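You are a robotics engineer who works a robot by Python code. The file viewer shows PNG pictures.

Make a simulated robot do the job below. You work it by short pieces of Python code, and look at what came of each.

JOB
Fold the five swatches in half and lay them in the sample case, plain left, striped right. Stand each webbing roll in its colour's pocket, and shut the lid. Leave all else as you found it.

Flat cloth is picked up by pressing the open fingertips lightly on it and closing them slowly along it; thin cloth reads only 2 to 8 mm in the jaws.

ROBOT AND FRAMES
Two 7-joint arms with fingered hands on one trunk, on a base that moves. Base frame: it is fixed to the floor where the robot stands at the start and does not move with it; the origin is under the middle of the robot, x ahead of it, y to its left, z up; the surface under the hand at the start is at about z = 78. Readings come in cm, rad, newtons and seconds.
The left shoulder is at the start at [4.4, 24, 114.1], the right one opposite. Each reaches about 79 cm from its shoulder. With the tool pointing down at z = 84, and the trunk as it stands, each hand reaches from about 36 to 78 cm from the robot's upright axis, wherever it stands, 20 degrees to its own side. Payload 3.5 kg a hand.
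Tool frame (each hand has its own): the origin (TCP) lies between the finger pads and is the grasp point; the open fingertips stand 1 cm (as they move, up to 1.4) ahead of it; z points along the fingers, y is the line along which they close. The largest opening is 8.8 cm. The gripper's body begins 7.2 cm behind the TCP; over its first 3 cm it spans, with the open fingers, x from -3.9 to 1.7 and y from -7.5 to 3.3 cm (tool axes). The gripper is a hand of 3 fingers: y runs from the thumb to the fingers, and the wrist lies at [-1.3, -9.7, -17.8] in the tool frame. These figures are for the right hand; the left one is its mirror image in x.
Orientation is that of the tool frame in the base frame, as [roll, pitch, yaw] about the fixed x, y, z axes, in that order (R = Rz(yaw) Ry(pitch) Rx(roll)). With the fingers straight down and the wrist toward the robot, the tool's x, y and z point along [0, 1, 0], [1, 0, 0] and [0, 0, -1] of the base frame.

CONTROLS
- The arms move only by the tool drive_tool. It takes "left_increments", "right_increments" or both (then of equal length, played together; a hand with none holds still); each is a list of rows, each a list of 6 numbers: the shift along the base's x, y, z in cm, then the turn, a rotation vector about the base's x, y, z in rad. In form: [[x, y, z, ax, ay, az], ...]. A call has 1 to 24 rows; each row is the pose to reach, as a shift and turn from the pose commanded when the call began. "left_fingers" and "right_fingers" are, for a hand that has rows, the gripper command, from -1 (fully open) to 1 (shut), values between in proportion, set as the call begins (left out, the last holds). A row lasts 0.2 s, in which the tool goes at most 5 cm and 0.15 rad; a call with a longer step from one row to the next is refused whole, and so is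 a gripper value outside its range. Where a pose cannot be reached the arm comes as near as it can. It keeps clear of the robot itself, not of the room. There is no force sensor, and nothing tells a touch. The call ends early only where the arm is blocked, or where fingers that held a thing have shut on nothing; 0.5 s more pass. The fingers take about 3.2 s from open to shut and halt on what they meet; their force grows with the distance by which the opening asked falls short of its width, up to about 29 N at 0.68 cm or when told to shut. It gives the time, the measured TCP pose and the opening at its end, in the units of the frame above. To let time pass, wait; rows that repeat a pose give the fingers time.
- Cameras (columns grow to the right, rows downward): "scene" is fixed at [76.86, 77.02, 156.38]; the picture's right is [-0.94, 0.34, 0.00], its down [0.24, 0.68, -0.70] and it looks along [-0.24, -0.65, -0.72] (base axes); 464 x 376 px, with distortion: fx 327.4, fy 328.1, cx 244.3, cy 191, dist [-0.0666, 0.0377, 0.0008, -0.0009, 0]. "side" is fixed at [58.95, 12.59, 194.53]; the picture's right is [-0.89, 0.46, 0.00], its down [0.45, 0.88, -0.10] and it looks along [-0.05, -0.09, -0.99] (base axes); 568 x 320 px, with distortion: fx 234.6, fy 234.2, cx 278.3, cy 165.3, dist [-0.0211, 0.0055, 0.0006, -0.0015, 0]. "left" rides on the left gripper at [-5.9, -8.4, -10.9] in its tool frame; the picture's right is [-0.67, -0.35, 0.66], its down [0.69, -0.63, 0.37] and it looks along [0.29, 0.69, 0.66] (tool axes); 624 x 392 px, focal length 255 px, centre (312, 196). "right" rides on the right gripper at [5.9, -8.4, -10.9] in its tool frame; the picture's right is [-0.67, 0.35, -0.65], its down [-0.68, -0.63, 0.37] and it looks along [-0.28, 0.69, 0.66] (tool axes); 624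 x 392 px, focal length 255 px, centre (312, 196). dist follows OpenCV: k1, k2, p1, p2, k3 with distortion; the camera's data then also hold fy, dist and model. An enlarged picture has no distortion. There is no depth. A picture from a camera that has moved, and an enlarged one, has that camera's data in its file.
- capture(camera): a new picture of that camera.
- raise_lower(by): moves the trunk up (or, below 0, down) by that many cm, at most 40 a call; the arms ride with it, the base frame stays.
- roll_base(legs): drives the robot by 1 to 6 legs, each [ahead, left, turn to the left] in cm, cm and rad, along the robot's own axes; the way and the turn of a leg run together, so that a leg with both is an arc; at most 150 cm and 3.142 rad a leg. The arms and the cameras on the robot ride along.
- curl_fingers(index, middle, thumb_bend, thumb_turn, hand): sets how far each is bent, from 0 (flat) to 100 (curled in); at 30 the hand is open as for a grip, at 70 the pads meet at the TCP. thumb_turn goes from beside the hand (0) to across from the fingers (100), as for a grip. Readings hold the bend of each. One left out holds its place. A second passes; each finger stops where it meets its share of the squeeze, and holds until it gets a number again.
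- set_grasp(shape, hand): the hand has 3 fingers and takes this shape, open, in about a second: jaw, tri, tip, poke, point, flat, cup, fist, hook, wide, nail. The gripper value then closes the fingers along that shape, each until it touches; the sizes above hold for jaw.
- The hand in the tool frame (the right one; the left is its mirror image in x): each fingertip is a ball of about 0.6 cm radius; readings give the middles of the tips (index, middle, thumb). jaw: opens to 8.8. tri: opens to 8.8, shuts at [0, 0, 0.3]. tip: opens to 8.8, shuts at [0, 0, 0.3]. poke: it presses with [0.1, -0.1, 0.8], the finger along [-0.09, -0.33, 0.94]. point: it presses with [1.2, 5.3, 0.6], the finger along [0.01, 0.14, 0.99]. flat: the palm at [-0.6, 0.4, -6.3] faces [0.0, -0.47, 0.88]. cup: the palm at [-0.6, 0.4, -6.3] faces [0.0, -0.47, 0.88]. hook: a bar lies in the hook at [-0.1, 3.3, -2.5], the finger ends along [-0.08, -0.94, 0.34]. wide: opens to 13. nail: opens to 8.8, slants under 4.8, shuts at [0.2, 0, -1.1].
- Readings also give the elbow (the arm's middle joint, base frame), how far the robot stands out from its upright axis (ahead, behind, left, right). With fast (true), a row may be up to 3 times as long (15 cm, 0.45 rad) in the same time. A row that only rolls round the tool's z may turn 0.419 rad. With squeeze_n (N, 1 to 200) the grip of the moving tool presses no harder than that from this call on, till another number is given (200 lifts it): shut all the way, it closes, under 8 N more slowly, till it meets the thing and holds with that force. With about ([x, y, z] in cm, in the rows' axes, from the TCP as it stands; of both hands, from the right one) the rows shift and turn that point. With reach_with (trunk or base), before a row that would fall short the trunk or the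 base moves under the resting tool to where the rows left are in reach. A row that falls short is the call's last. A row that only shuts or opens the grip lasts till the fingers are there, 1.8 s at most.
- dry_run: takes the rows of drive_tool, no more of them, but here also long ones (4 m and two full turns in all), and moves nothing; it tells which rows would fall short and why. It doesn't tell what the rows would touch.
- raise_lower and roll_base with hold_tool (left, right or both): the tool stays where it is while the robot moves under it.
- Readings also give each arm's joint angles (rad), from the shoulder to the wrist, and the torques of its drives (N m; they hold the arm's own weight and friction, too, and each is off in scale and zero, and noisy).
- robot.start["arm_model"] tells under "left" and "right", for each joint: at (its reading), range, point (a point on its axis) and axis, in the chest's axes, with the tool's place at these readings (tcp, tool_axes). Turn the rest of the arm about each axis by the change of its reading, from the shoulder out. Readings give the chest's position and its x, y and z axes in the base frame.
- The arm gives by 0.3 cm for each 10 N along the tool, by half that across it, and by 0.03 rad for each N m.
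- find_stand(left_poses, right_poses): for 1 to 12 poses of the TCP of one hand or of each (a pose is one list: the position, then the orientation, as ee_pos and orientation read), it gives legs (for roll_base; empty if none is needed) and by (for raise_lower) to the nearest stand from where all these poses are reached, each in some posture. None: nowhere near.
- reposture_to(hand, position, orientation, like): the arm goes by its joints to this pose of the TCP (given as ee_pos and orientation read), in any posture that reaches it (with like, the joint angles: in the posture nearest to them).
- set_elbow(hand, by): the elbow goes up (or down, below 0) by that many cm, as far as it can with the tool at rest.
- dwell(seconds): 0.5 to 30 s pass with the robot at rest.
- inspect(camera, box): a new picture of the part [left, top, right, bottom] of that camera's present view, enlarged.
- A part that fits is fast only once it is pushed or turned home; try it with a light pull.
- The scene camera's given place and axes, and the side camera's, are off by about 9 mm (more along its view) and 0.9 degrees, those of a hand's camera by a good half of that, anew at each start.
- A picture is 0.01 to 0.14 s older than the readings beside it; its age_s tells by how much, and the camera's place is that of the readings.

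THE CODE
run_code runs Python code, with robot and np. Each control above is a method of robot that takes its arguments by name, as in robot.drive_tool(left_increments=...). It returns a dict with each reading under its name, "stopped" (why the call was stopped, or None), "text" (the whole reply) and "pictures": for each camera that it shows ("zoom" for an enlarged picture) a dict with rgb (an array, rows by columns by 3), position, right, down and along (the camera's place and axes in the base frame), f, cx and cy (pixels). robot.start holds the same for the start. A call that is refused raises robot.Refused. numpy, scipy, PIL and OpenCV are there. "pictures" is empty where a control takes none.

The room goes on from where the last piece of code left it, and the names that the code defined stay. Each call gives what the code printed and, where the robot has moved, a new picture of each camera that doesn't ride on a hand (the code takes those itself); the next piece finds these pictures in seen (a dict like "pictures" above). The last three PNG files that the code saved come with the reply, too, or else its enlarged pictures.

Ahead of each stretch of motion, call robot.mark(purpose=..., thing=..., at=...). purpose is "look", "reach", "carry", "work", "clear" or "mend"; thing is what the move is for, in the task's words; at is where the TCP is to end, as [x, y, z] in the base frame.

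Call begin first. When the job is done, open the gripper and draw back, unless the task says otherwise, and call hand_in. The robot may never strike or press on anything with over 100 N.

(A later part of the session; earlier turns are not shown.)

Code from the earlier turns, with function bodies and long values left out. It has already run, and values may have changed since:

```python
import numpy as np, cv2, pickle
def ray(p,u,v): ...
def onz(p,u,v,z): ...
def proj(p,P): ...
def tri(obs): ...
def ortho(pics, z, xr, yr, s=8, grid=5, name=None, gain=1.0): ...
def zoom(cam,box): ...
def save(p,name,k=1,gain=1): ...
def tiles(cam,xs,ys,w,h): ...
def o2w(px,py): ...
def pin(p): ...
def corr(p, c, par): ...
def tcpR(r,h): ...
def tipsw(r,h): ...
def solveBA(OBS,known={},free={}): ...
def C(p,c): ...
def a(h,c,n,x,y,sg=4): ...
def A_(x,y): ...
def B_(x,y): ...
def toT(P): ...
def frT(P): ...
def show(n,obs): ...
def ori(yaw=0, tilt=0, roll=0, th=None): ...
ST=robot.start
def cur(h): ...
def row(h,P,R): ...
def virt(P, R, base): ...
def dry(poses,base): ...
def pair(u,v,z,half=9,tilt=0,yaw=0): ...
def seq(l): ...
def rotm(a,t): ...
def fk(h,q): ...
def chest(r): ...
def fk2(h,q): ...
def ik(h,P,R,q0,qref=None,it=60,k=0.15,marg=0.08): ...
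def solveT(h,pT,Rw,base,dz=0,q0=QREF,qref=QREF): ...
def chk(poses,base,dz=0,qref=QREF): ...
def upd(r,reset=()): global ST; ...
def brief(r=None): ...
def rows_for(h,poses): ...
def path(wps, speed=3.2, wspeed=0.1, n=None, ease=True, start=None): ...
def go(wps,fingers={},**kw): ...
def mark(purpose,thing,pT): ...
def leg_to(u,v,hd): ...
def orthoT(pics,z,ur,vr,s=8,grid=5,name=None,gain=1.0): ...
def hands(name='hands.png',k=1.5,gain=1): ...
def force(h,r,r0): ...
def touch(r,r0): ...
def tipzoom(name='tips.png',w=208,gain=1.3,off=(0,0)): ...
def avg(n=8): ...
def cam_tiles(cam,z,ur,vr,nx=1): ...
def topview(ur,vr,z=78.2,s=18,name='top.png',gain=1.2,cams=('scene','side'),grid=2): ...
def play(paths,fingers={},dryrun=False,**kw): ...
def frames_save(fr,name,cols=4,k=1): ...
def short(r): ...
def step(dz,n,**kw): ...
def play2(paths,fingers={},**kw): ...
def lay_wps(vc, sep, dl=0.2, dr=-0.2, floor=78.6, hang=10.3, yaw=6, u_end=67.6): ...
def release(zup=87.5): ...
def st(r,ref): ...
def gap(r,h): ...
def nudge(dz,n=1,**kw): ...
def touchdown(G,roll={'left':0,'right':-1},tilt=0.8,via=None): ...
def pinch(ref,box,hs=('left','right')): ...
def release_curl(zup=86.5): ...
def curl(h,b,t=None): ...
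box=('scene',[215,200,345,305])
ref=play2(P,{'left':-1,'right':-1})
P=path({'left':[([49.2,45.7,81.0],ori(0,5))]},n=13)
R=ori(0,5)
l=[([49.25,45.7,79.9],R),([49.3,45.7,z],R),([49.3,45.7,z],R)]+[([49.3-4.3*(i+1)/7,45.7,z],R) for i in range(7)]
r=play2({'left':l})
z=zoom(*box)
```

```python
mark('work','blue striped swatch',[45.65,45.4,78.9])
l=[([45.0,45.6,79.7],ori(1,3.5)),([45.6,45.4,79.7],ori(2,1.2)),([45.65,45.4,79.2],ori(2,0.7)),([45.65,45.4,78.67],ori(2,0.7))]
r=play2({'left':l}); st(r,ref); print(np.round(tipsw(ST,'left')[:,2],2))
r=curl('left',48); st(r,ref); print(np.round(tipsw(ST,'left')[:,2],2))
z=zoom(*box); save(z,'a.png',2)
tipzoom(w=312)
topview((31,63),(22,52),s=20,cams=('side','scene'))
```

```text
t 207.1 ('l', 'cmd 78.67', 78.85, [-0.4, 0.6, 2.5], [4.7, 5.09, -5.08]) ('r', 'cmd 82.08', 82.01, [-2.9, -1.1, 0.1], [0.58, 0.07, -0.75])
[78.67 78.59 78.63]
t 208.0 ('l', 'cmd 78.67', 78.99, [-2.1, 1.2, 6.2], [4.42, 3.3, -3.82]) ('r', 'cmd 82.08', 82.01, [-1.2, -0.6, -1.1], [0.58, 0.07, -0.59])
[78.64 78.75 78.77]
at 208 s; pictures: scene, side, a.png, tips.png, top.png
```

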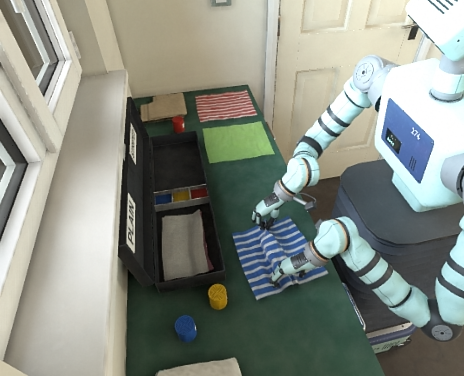

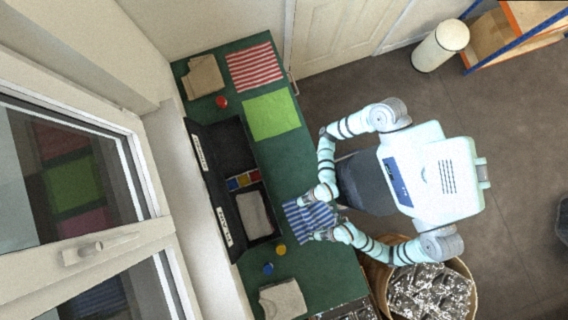

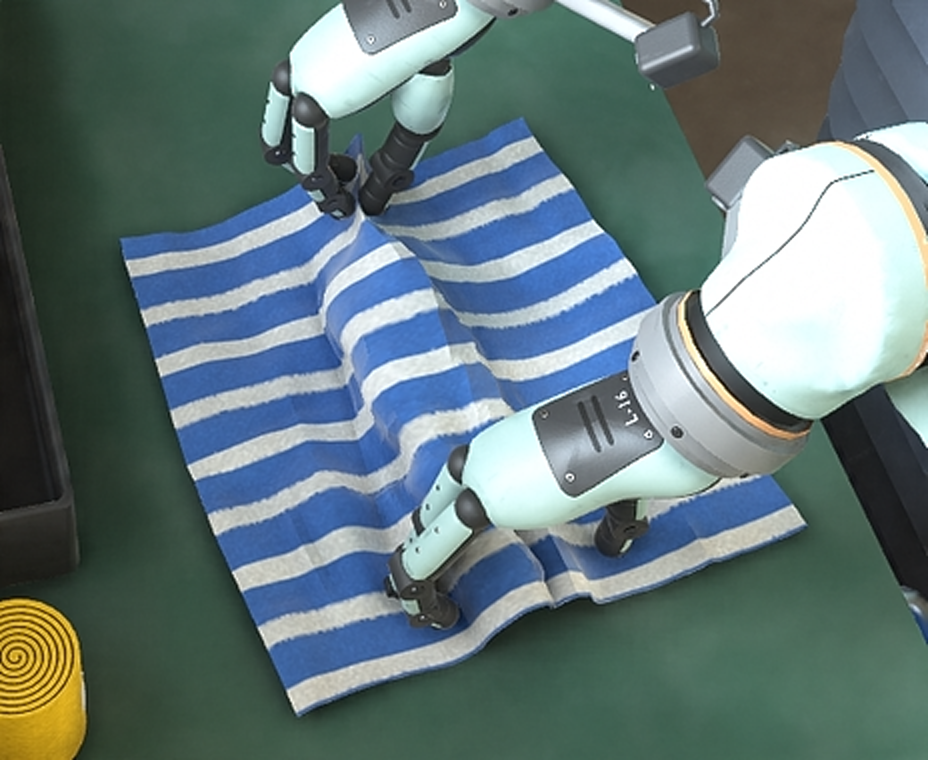

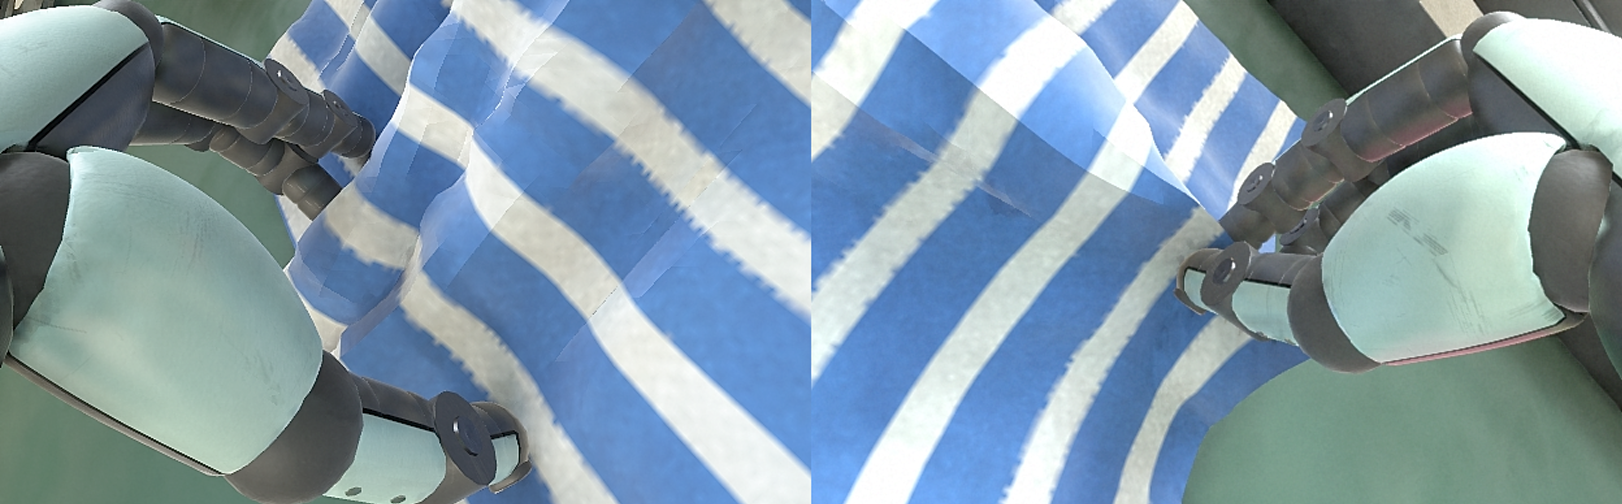

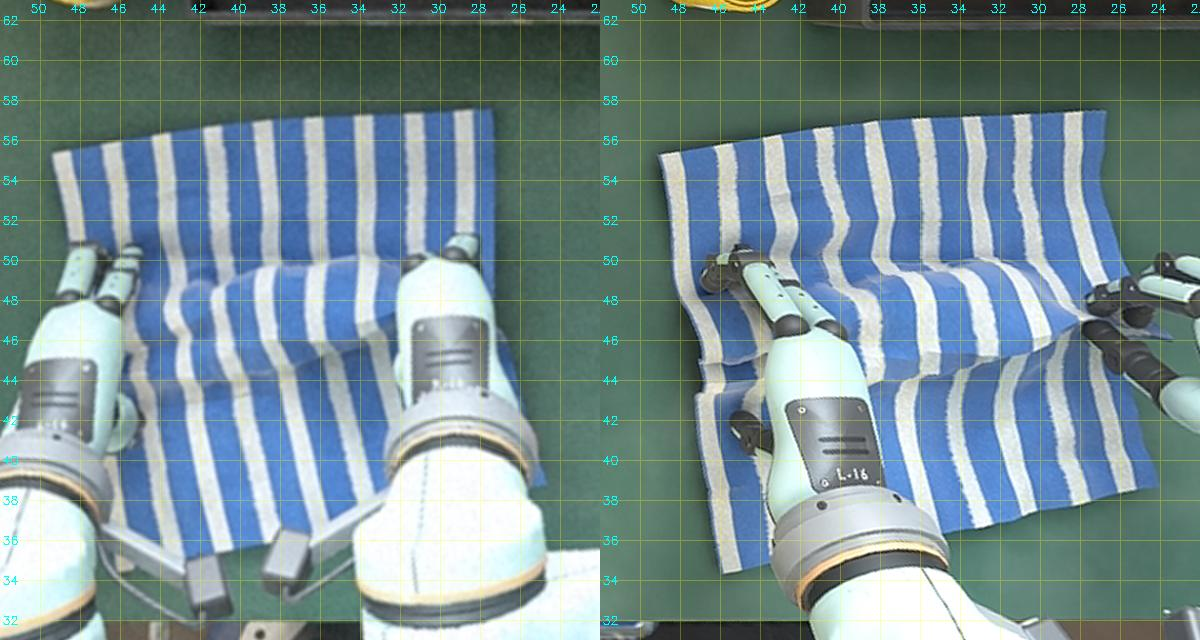

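```python
r=nudge({'left':0.28},2,fingers={'left':1},squeeze_n=7); st(r,ref)
for i in range(6):
    if gap(r,'left')<1.9: break
    F=force('left',r,ref)[2]
    r=nudge({'left':0.08 if F>2.5 else 0},2); st(r,ref)
print(r['left_fingertips'],r['right_fingertips'])
z=zoom(*box); save(z,'a.png',2)
tipzoom(w=260)
topview((31,63),(22,52),s=20,cams=('side','scene'))
```

```text
t 208.9 ('l', 'cmd 78.95', 79.01, [0.1, 0.2, 1.7], [3.92, 2.61, -3.71]) ('r', 'cmd 82.08', 82.03, [-1.8, -1.3, -0.5], [0.58, 0.07, -0.59])
t 209.8 ('l', 'cmd 78.95', 79.01, [0.1, 0.6, 1.5], [4.49, 1.44, -3.57]) ('r', 'cmd 82.08', 82.02, [-2.4, -1.2, -0.5], [0.58, 0.07, -0.59])
t 210.7 ('l', 'cmd 78.95', 79.03, [-1.6, 0.7, 1.9], [3.98, 0.61, -3.1]) ('r', 'cmd 82.08', 82.04, [-2.5, -1.1, -0.5], [0.58, 0.07, -0.59])
t 211.6 ('l', 'cmd 78.95', 79.03, [1.8, 0.6, 2.3], [3.45, -0.12, -1.81]) ('r', 'cmd 82.08', 82.01, [-1.3, -0.6, -0.6], [0.58, 0.07, -0.59])
t 212.5 ('l', 'cmd 78.95', 78.98, [-0.1, 0.4, -0.0], [2.62, -0.26, -1.38]) ('r', 'cmd 82.08', 82.02, [-0.9, -0.6, -1.4], [0.58, 0.07, -0.59])
t 213.4 ('l', 'cmd 78.95', 78.99, [-0.2, 0.0, 0.7], [2.31, -0.33, -1.02]) ('r', 'cmd 82.08', 82.01, [-1.9, -0.8, -0.3], [0.58, 0.07, -0.59])
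t 213.9 ('l', 'cmd 78.95', 79.0, [-0.7, 0.2, 1.4], [2.31, -0.33, -1.01]) ('r', 'cmd 82.08', 82.01, [-1.7, -0.7, -0.6], [0.58, 0.07, -0.59])
[[-0.45, 2.31, 0.34], [1.01, -0.33, 0.29], [-0.05, -1.01, 0.15]] [[0.5, 0.58, 0.32], [-0.88, 0.07, -0.14], [0.67, -0.59, 0.31]]
at 214 s; pictures: scene, side, a.png, tips.png, top.png
```

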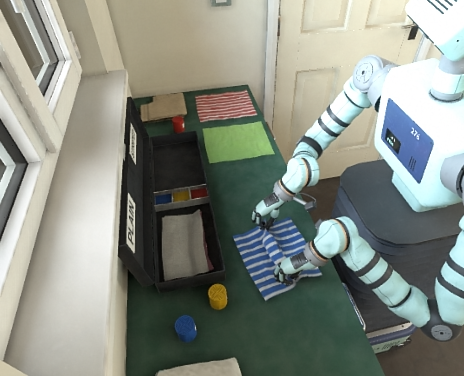

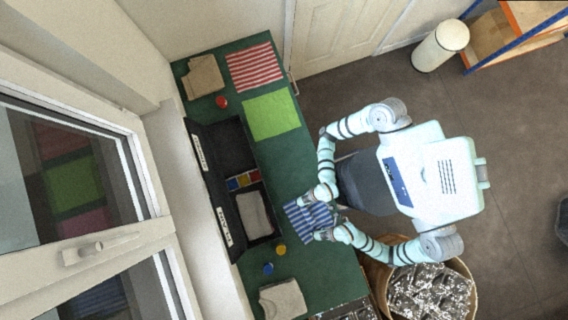

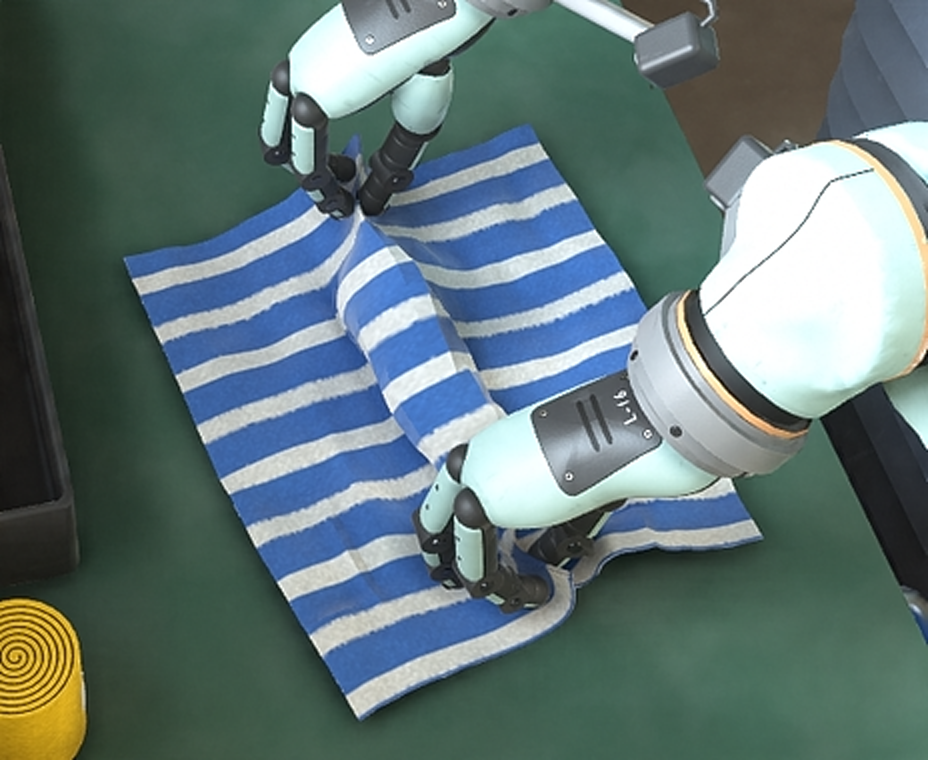

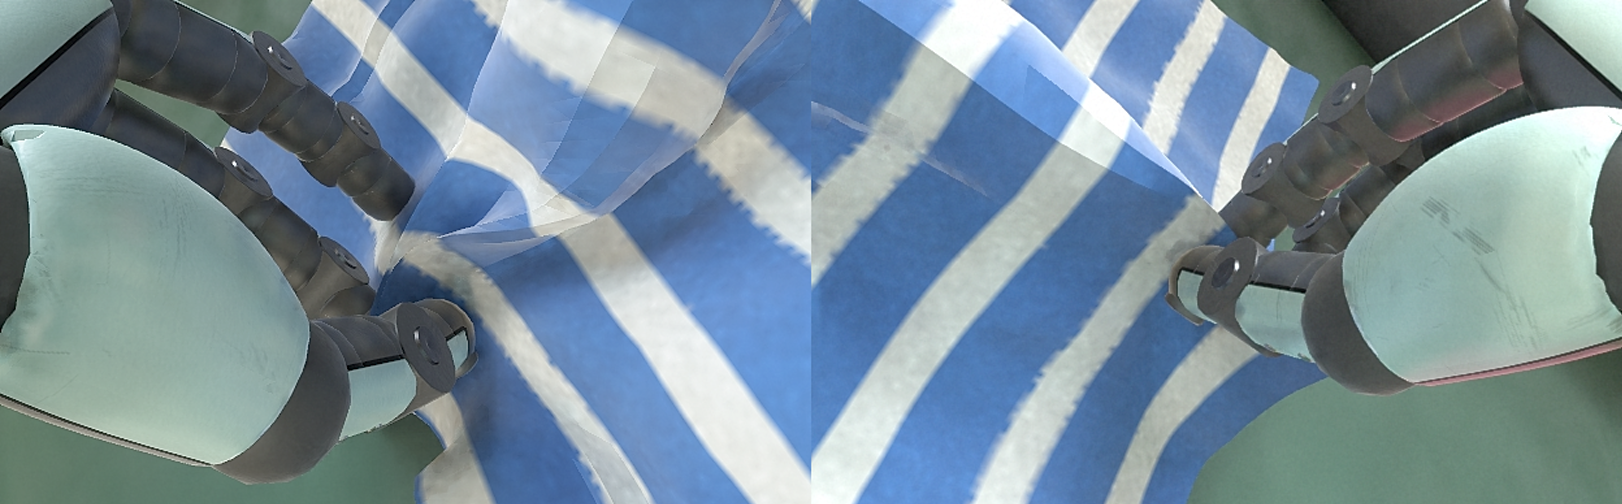

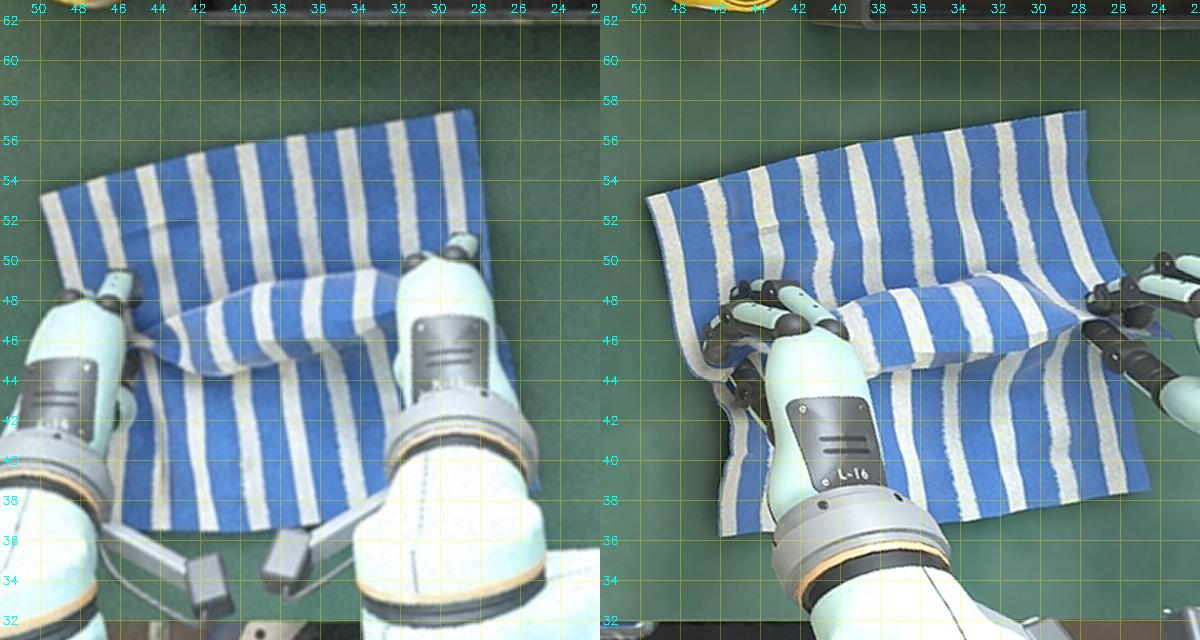

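```python
r=nudge({'left':0.25},2,squeeze_n=9); st(r,ref)
if gap(r,'left')>1.9:
    r=upd(robot.curl_fingers(index=73,hand='left')); st(r,ref)
if gap(r,'left')>1.9:
    r=upd(robot.dwell(seconds=0.6)); st(r,ref)
print(r['left_fingertips'],r['left_bend'])
z=zoom(*box); save(z,'a.png',2)
tipzoom(w=260)
```

```text
t 214.8 ('l', 'cmd 79.20', 79.22, [1.0, 0.0, -1.1], [2.09, -0.21, -0.74]) ('r', 'cmd 82.08', 82.01, [-1.4, -0.7, -1.0], [0.58, 0.07, -0.59])
t 216.1 ('l', 'cmd 79.20', 79.29, [0.9, 1.0, 0.2], [1.21, -0.16, -0.69]) ('r', 'cmd 82.08', 82.01, [-1.8, -1.0, -0.9], [0.58, 0.07, -0.59])
[[-0.59, 1.21, 0.42], [0.91, -0.16, 0.32], [-0.27, -0.69, 0.19]] [64.0, 72.0, 66.0, 100.0]
at 216 s; pictures: scene, side, a.png, tips.png
```

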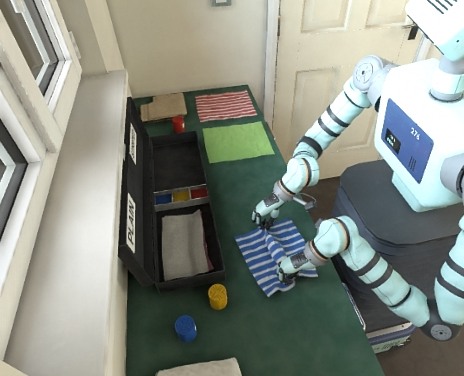

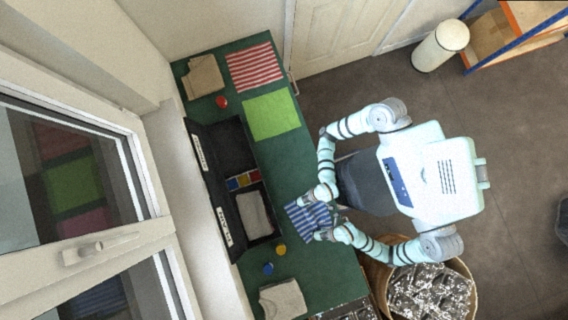

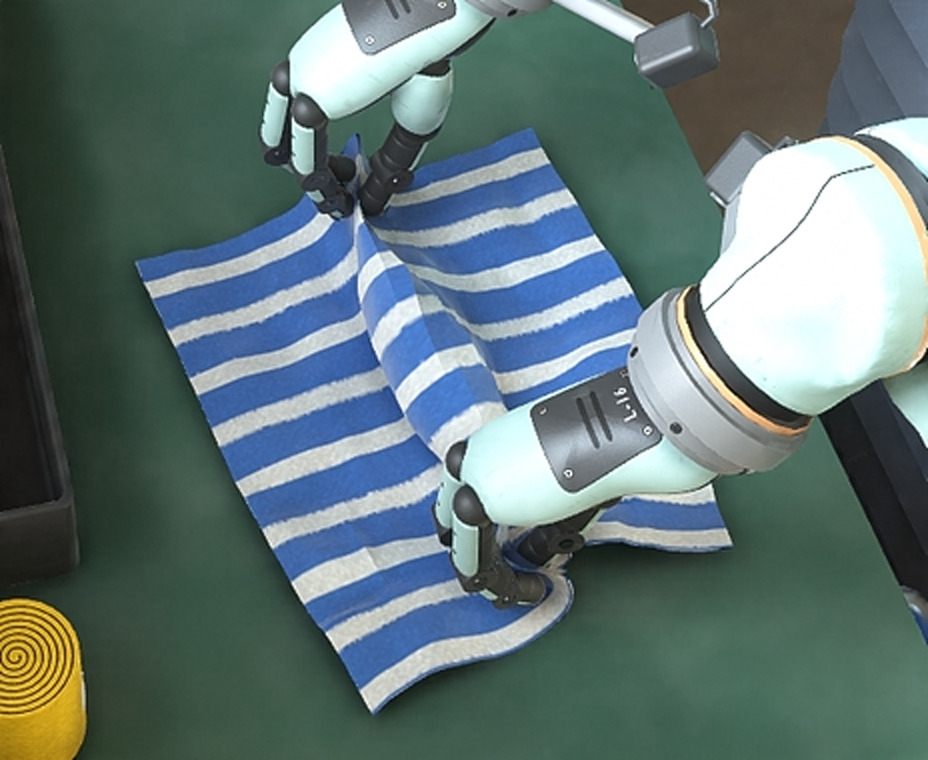

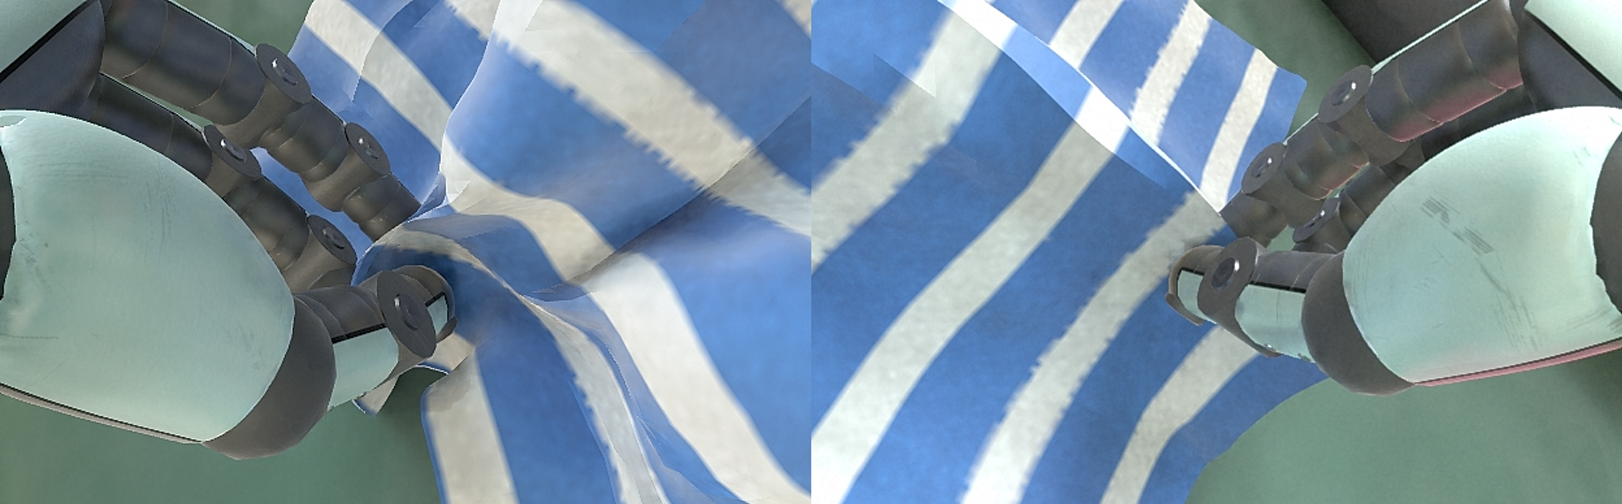

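```python
mark('carry','blue striped swatch',[50,44.5,93])
W={'left':[([46.2,45.5,82.5],ori(0,1)),([47.6,45.4,87],ori(-2,2)),([50,44.5,93],ori(-4,4))],
   'right':[([47.8,29.0,83],ori(3,1)),([48.0,28.8,87],ori(4,2)),([50,27.9,93],ori(6,4))]}
r=play2(path(W,speed=1.8)); st(r,ref); print(r['left_fingertips'])
z=zoom('scene',[205,170,345,285]); save(z,'a.png',2)
hands();
```

```text
t 219.2 ('l', 'cmd 93.00', 93.02, [-4.4, 2.3, -0.9], [0.92, -0.17, -0.86]) ('r', 'cmd 93.00', 92.98, [-4.0, -1.2, 0.1], [0.58, 0.07, -0.69])
[[-0.62, 0.92, 0.34], [0.91, -0.17, 0.32], [-0.29, -0.86, 0.13]]
at 220 s; pictures: scene, side, a.png, hands.png
```

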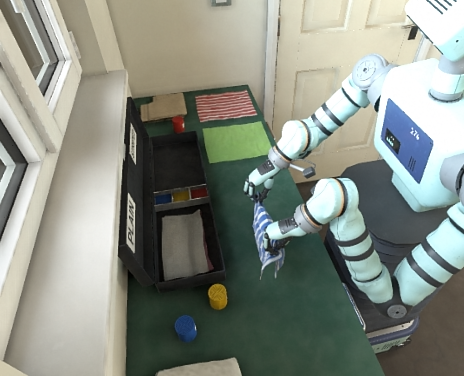

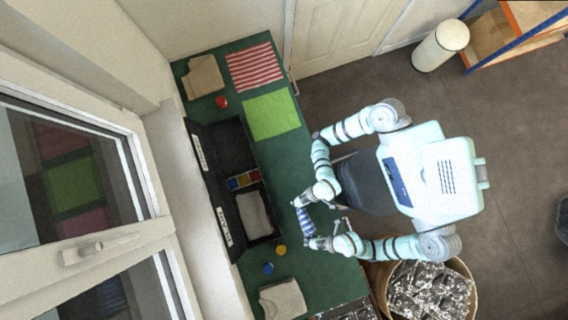

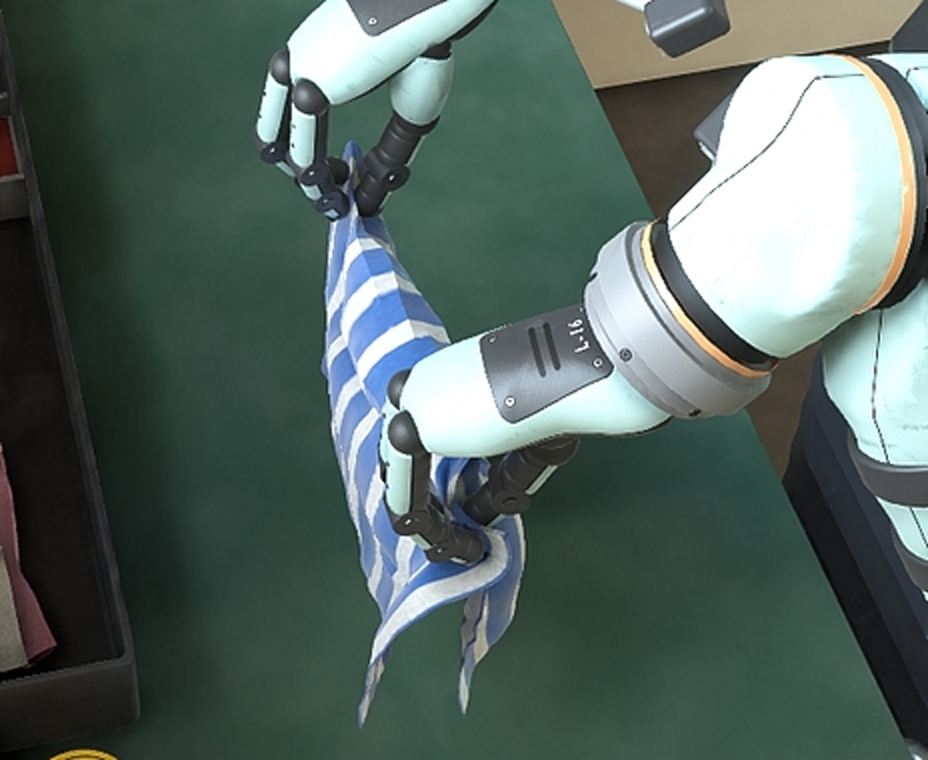

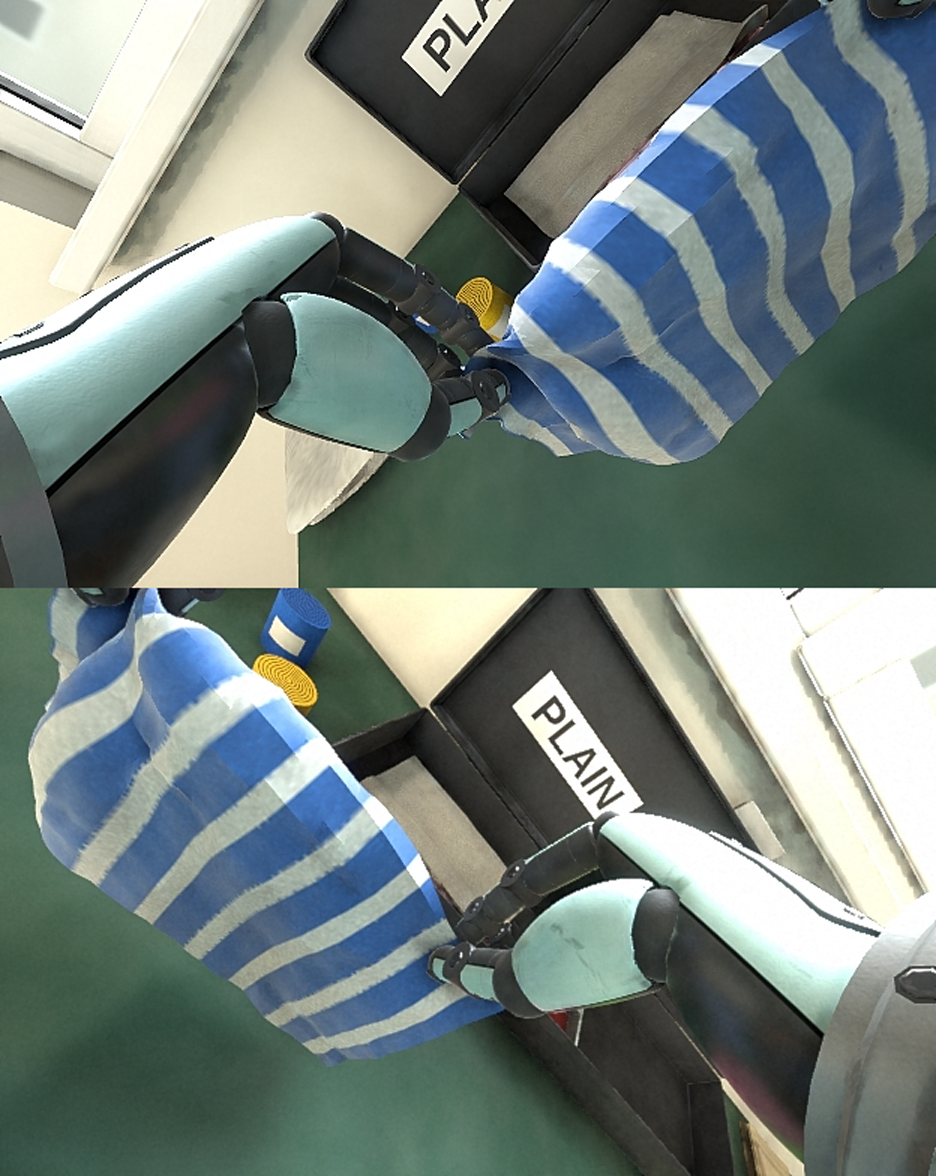

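```python
mark('carry','blue striped swatch',[50,4,93])
r=upd(robot.roll_base(legs=[leg_to(4.2,-8.5,0)]),('left','right')); brief()
L,Rr_=hands()
zs=zoom('scene',[205,100,305,181]); save(zs,'a.png',2)
zi=zoom('side',[230,95,330,151]); save(zi,'b.png',2)
```

```text
t 222.6 stopped None base [3.6, -9.04, -0.119] T [ 4.69  -8.526] chest z 114.17
  l T [50.618  3.967 93.01 ] dev [0. 0. 0.] rdev [0. 0. 0.] w 0.21 elb [27. 19. 88.]
    q [0.599, 0.223, -0.295, 2.269, 1.08, -2.524, 1.471] tips [[-0.62, 0.92, 0.34], [0.91, -0.17, 0.32], [-0.29, -0.86, 0.13]]
  r T [ 50.635 -12.598  92.91 ] dev [0. 0. 0.] rdev [0. 0. 0.] w 0.0 elb [ 31. -35.  91.]
    q [0.777, 0.222, -0.567, 2.138, 1.091, -2.517, 1.737] tips [[0.5, 0.58, 0.32], [-0.88, 0.07, -0.14], [0.77, -0.69, 0.27]]
at 223 s; pictures: scene, side, hands.png, a.png, b.png
```

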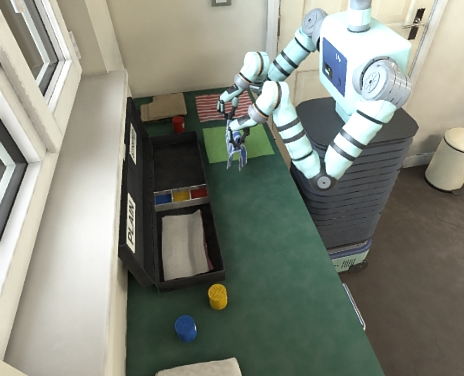

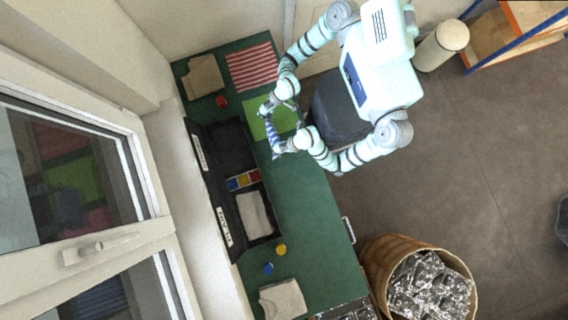

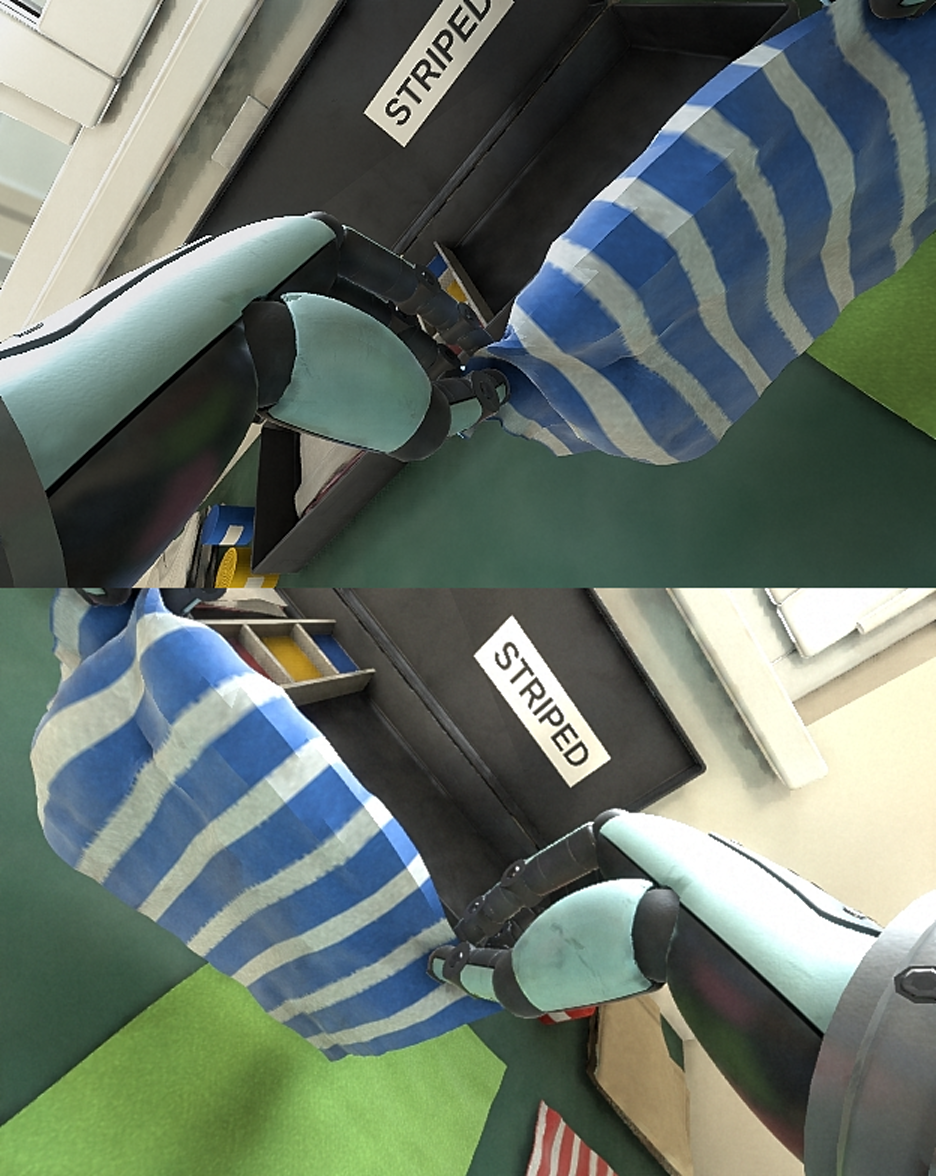

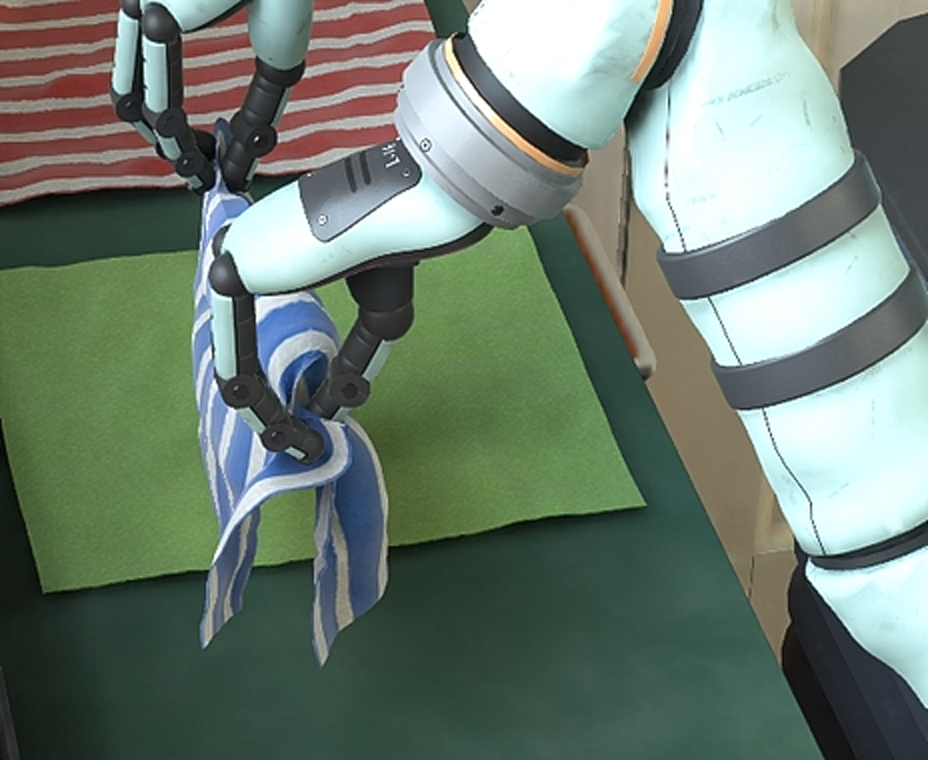

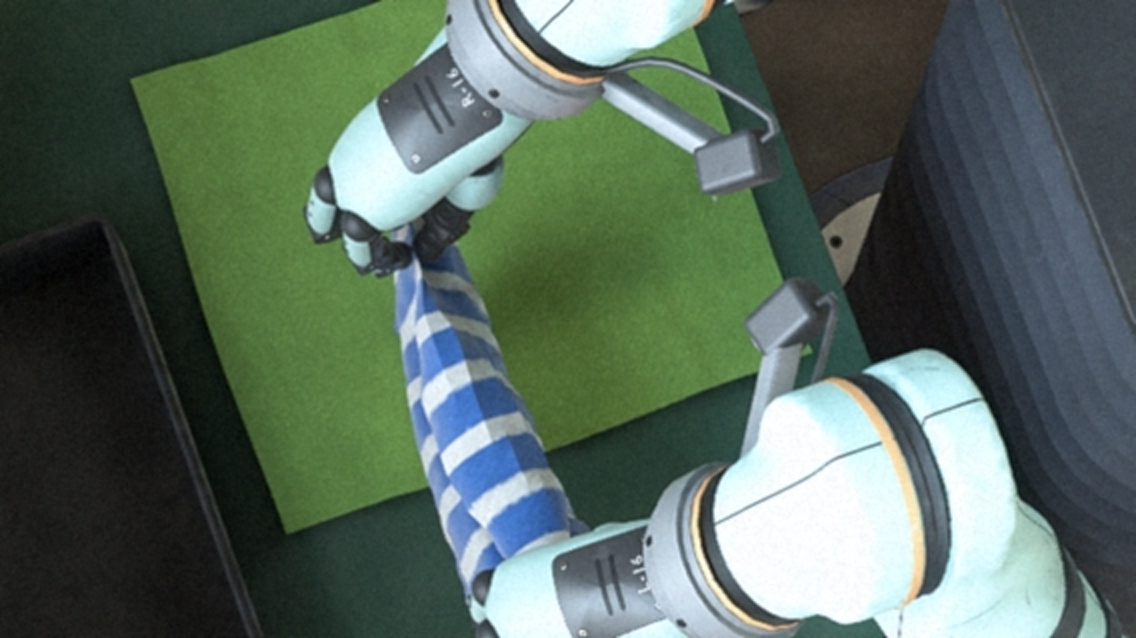

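```python
a=robot.capture(camera='scene')['pictures']['scene']; b=robot.capture(camera='side')['pictures']['side']
save(a['rgb'],'scene.png',2.2)
save(b['rgb'],'side.png',2)
hands()
brief()
```

```text
t 222.6 stopped None base [3.6, -9.04, -0.119] T [ 4.69  -8.526] chest z 114.17
  l T [50.618  3.967 93.01 ] dev [0. 0. 0.] rdev [0. 0. 0.] w 0.21 elb [27. 19. 88.]
    q [0.599, 0.223, -0.295, 2.269, 1.08, -2.524, 1.471] tips [[-0.62, 0.92, 0.34], [0.91, -0.17, 0.32], [-0.29, -0.86, 0.13]]
  r T [ 50.635 -12.598  92.91 ] dev [0. 0. 0.] rdev [0. 0. 0.] w 0.0 elb [ 31. -35.  91.]
    q [0.777, 0.222, -0.567, 2.138, 1.091, -2.517, 1.737] tips [[0.5, 0.58, 0.32], [-0.88, 0.07, -0.14], [0.77, -0.69, 0.27]]
at 223 s; pictures: scene.png, side.png, hands.png
```

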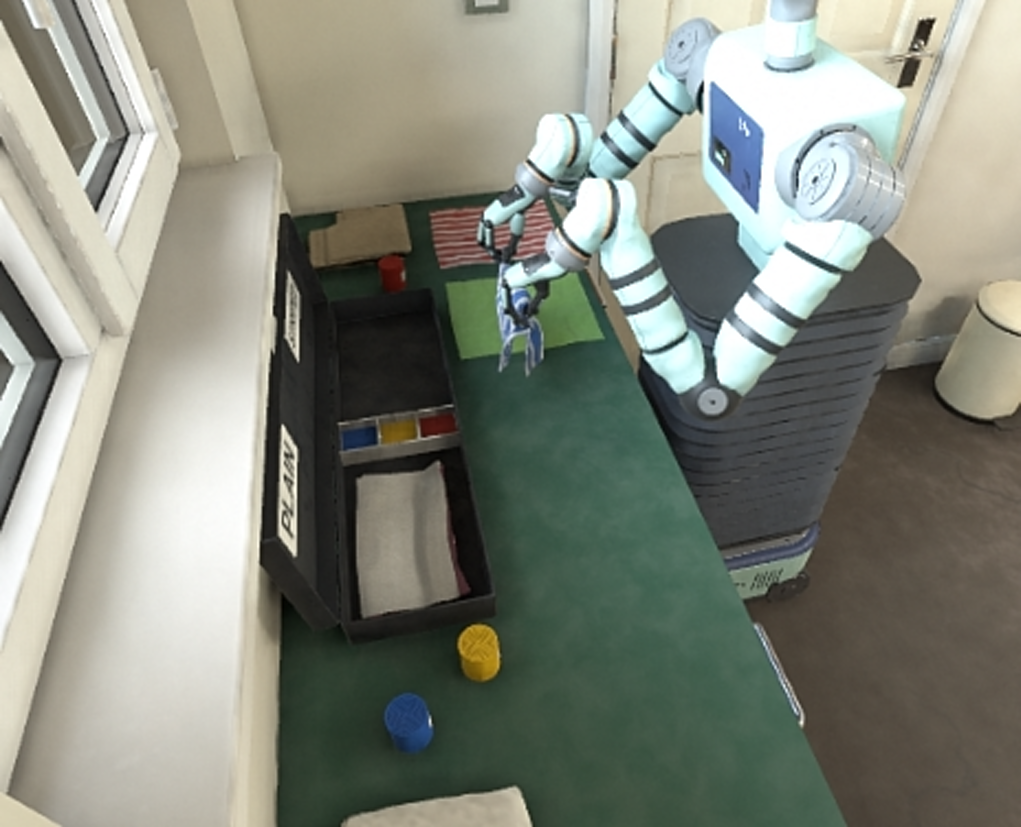

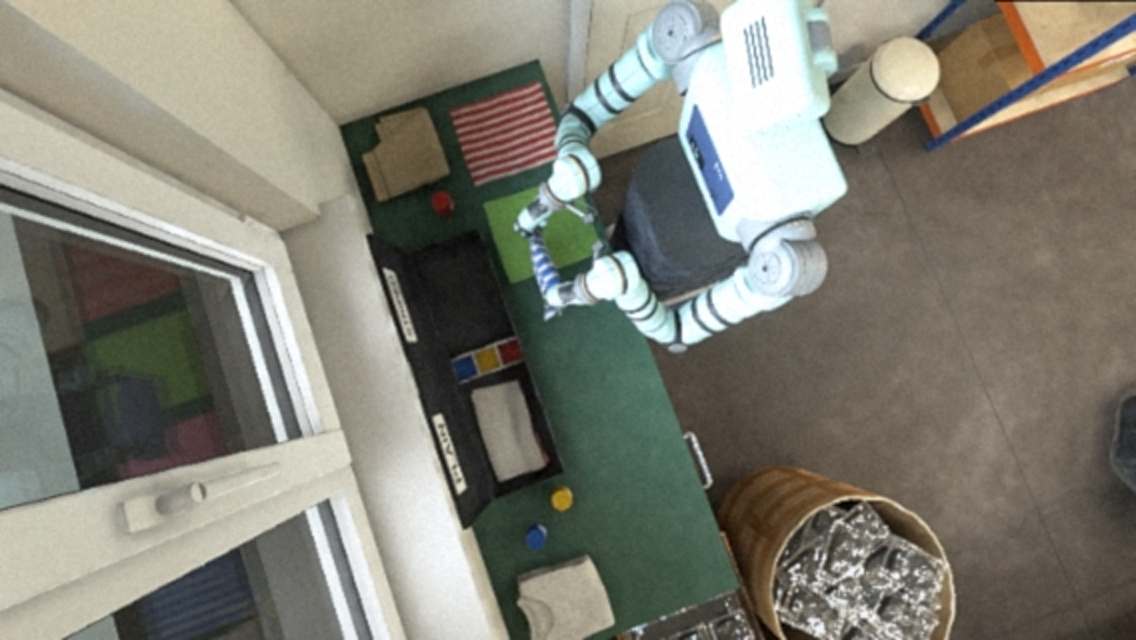

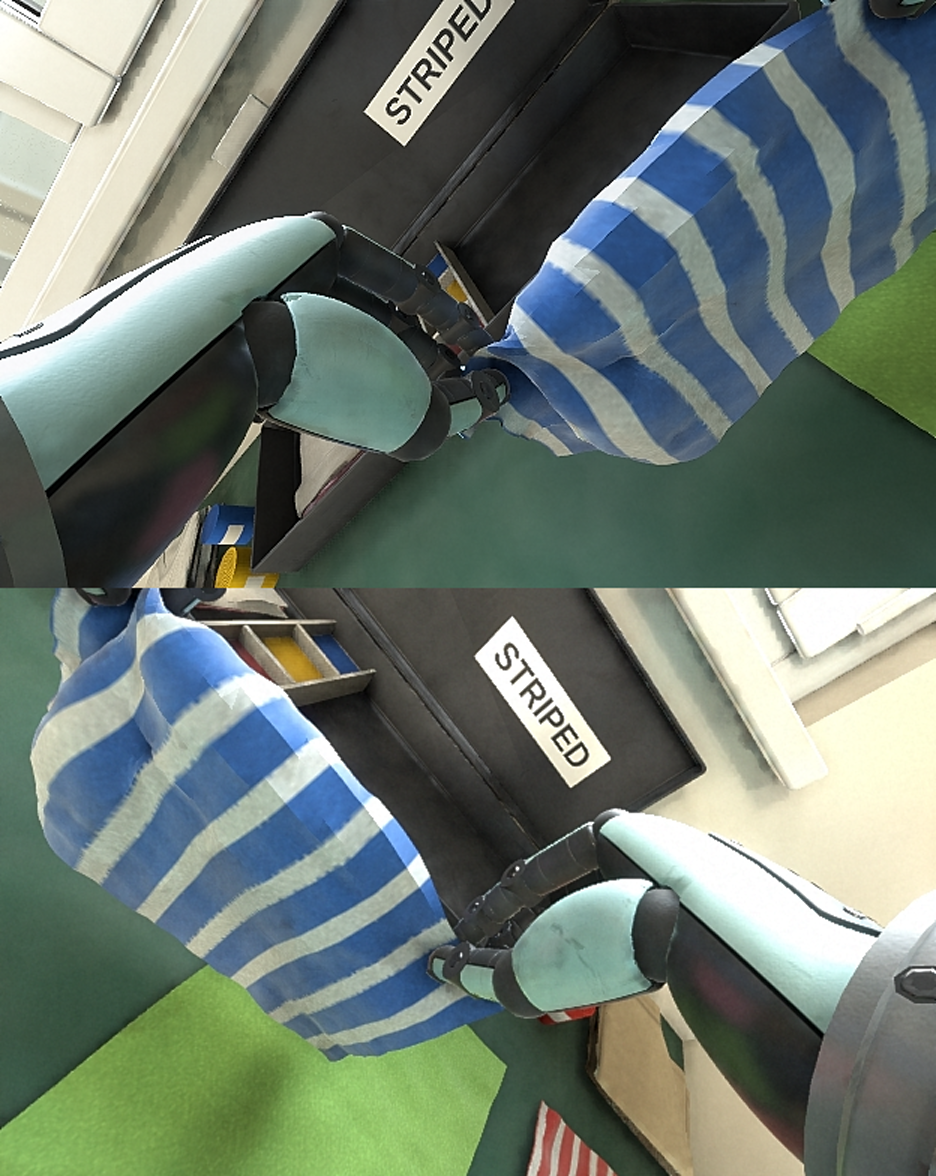

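```python
vc=-6.5; sep=16.6
def pr2(ul,zl,ur,zr,tilt,vc=vc,sep=sep): return {'left':([ul,vc+sep/2,zl],ori(-4,tilt)),'right':([ur,vc-sep/2,zr],ori(6,tilt))}
app=[pr2(57,94.6,57,95.6,8),pr2(67,94.6,66.6,96,15),pr2(76,92.5,75.4,94.2,22),pr2(78.6,89.2,77.9,91.2,24)]
lay=[pr2(78.5,87.1,77.8,89.3,24),pr2(77,86.4,76.2,88.5,23),pr2(74.8,85.6,73.6,87.0,19),pr2(72.2,83.8,70.8,84.3,13),pr2(69.6,81.6,68.2,81.6,7),pr2(67.8,80.3,66.8,80.1,3)]
P=path(seq(app),speed=2.8); print(len(P['left']))
print(play(P,dryrun=True)['text'][:600])
chk(seq(app+lay),(4.69,-8.53,0))
```

```text
15
every row is in reach
left fingertips at the last pose, as now bent (base frame): [[79.0, -8.6, 89.3], [78.3, -6.9, 88.8], [77.4, -8.0, 88.8]]
right fingertips at the last pose, as now bent (base frame): [[76.1, -23.7, 91.3], [75.5, -25.1, 91.4], [74.9, -23.5, 90.7]]
base (4.69, -8.53, 0) 0
  l [57.   1.8 94.6] err 0.0 0.00 q [ 0.86  0.5  -0.51  2.04  1.05 -2.14  1.55] elbow [33. 25. 95.]
  l [67.   1.8 94.6] err 0.0 0.00 q [ 0.98  0.49 -0.54  1.69  0.78 -1.67  1.26] elbow [35. 24. 98.]
  l [76.   1.8 92.5] err 0.0 0.00 q [ 1.09  0.43 -0.6   1.27  0.54 -1.19  1.08] elbow [ 38.  21. 100.]
  l [78.6  1.8 89.2] err 0.0 0.00 q [ 1.12  0.38 -0.64  1.06  0.42 -0.96  1.05] elbow [ 38.  19. 100.]
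  l [78.5  1.8 87.1] err 0.0 0.00 q [ 1.1   0.37 -0.66  1.02  0.37 -0.91  1.06] elbow [38. 19. 99.]
  l [77.   1.8 86.4] err 0.0 0.00 q [ 1.06  0.38 -0.66  1.11  0.38 -0.96  1.09] elbow [37. 20. 98.]
  l [74.8  1.8 85.6] err 0.0 0.00 q [ 1.02  0.4  -0.64  1.2   0.46 -1.08  1.08] elbow [36. 20. 98.]
  l [72.2  1.8 83.8] err 0.0 0.00 q [ 0.98  0.4  -0.63  1.26  0.57 -1.21  1.08] elbow [36. 21. 97.]
  l [69.6  1.8 81.6] err 0.0 0.00 q [ 0.95  0.39 -0.62  1.29  0.65 -1.32  1.09] elbow [35. 21. 96.]
  l [67.8  1.8 80.3] err 0.0 0.00 q [ 0.92  0.39 -0.62  1.31  0.71 -1.39  1.1 ] elbow [34. 21. 95.]
  r [ 57.  -14.8  95.6] err 0.0 0.00 q [ 0.94  0.41 -0.55  1.98  1.06 -2.18  1.57] elbow [ 34. -39.  96.]
  r [ 66.6 -14.8  96. ] err 0.0 0.00 q [ 1.05  0.42 -0.57  1.66  0.79 -1.71  1.28] elbow [ 37. -38.  99.]
  r [ 75.4 -14.8  94.2] err 0.0 0.00 q [ 1.15  0.37 -0.62  1.25  0.55 -1.23  1.1 ] elbow [ 38. -36. 101.]
  r [ 77.9 -14.8  91.2] err 0.0 0.00 q [ 1.17  0.33 -0.66  1.07  0.44 -1.02  1.06] elbow [ 38. -34. 101.]
  r [ 77.8 -14.8  89.3] err 0.0 0.00 q [ 1.15  0.32 -0.68  1.04  0.4  -0.97  1.07] elbow [ 38. -34. 100.]
  r [ 76.2 -14.8  88.5] err 0.0 0.00 q [ 1.11  0.33 -0.68  1.13  0.41 -1.03  1.1 ] elbow [ 37. -35.  99.]
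  r [ 73.6 -14.8  87. ] err 0.0 0.00 q [ 1.05  0.35 -0.67  1.23  0.48 -1.15  1.12] elbow [ 36. -36.  98.]
  r [ 70.8 -14.8  84.3] err 0.0 0.00 q [ 1.    0.34 -0.67  1.28  0.56 -1.26  1.12] elbow [ 36. -36.  97.]
  r [ 68.2 -14.8  81.6] err 0.0 0.00 q [ 0.96  0.33 -0.67  1.3   0.63 -1.35  1.13] elbow [ 35. -36.  96.]
  r [ 66.8 -14.8  80.1] err 0.0 0.00 q [ 0.95  0.32 -0.66  1.29  0.69 -1.4   1.12] elbow [ 34. -36.  95.]
at 223 s; pictures: scene, side
```

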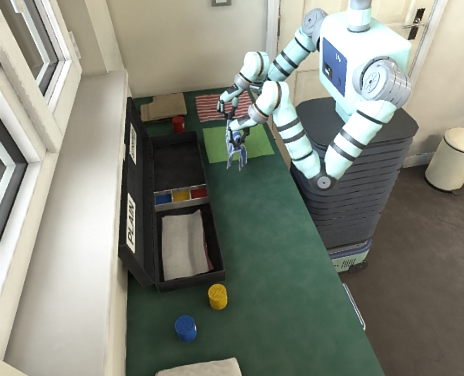

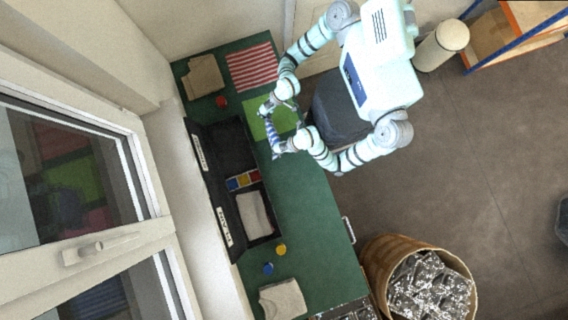

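```python
app=[pr2(57,94.6,57,95.6,8),pr2(67,94.6,66.6,96,15),pr2(75,92.5,74.6,94.2,21),pr2(77.4,89.2,77.0,91.2,23)]
mark('carry','blue striped swatch',[67.8,1.8,80.3])
r=play2(path(seq(app),speed=2.8)); brief()
z1=zoom('scene',[115,105,225,215]); z2=zoom('side',[175,100,265,190])
save(z1['rgb'],'z1.png',1.6,1.3); save(z2['rgb'],'z2.png',1.6,1.3); hands(gain=1.2)
```

```text
t 227.1 stopped None base [3.6, -9.04, -0.119] T [ 4.69  -8.526] chest z 114.16
  l T [77.4    1.891 89.19 ] dev [-0.     0.091 -0.01 ] rdev [-0.002  0.004  0.003] w 0.2 elb [37. 19. 98.]
    q [1.049, 0.354, -0.536, 1.173, 0.412, -1.063, 0.995] tips [[-0.62, 0.92, 0.34], [0.91, -0.17, 0.32], [-0.29, -0.86, 0.13]]
  r T [ 76.975 -14.678  91.31 ] dev [-0.025  0.122  0.11 ] rdev [ 0. -0.  0.] w 0.0 elb [ 39. -35. 100.]
    q [1.14, 0.36, -0.667, 1.178, 0.471, -1.115, 1.114] tips [[0.5, 0.58, 0.32], [-0.88, 0.07, -0.14], [0.77, -0.69, 0.27]]
at 228 s; pictures: scene, side, z1.png, z2.png, hands.png
```

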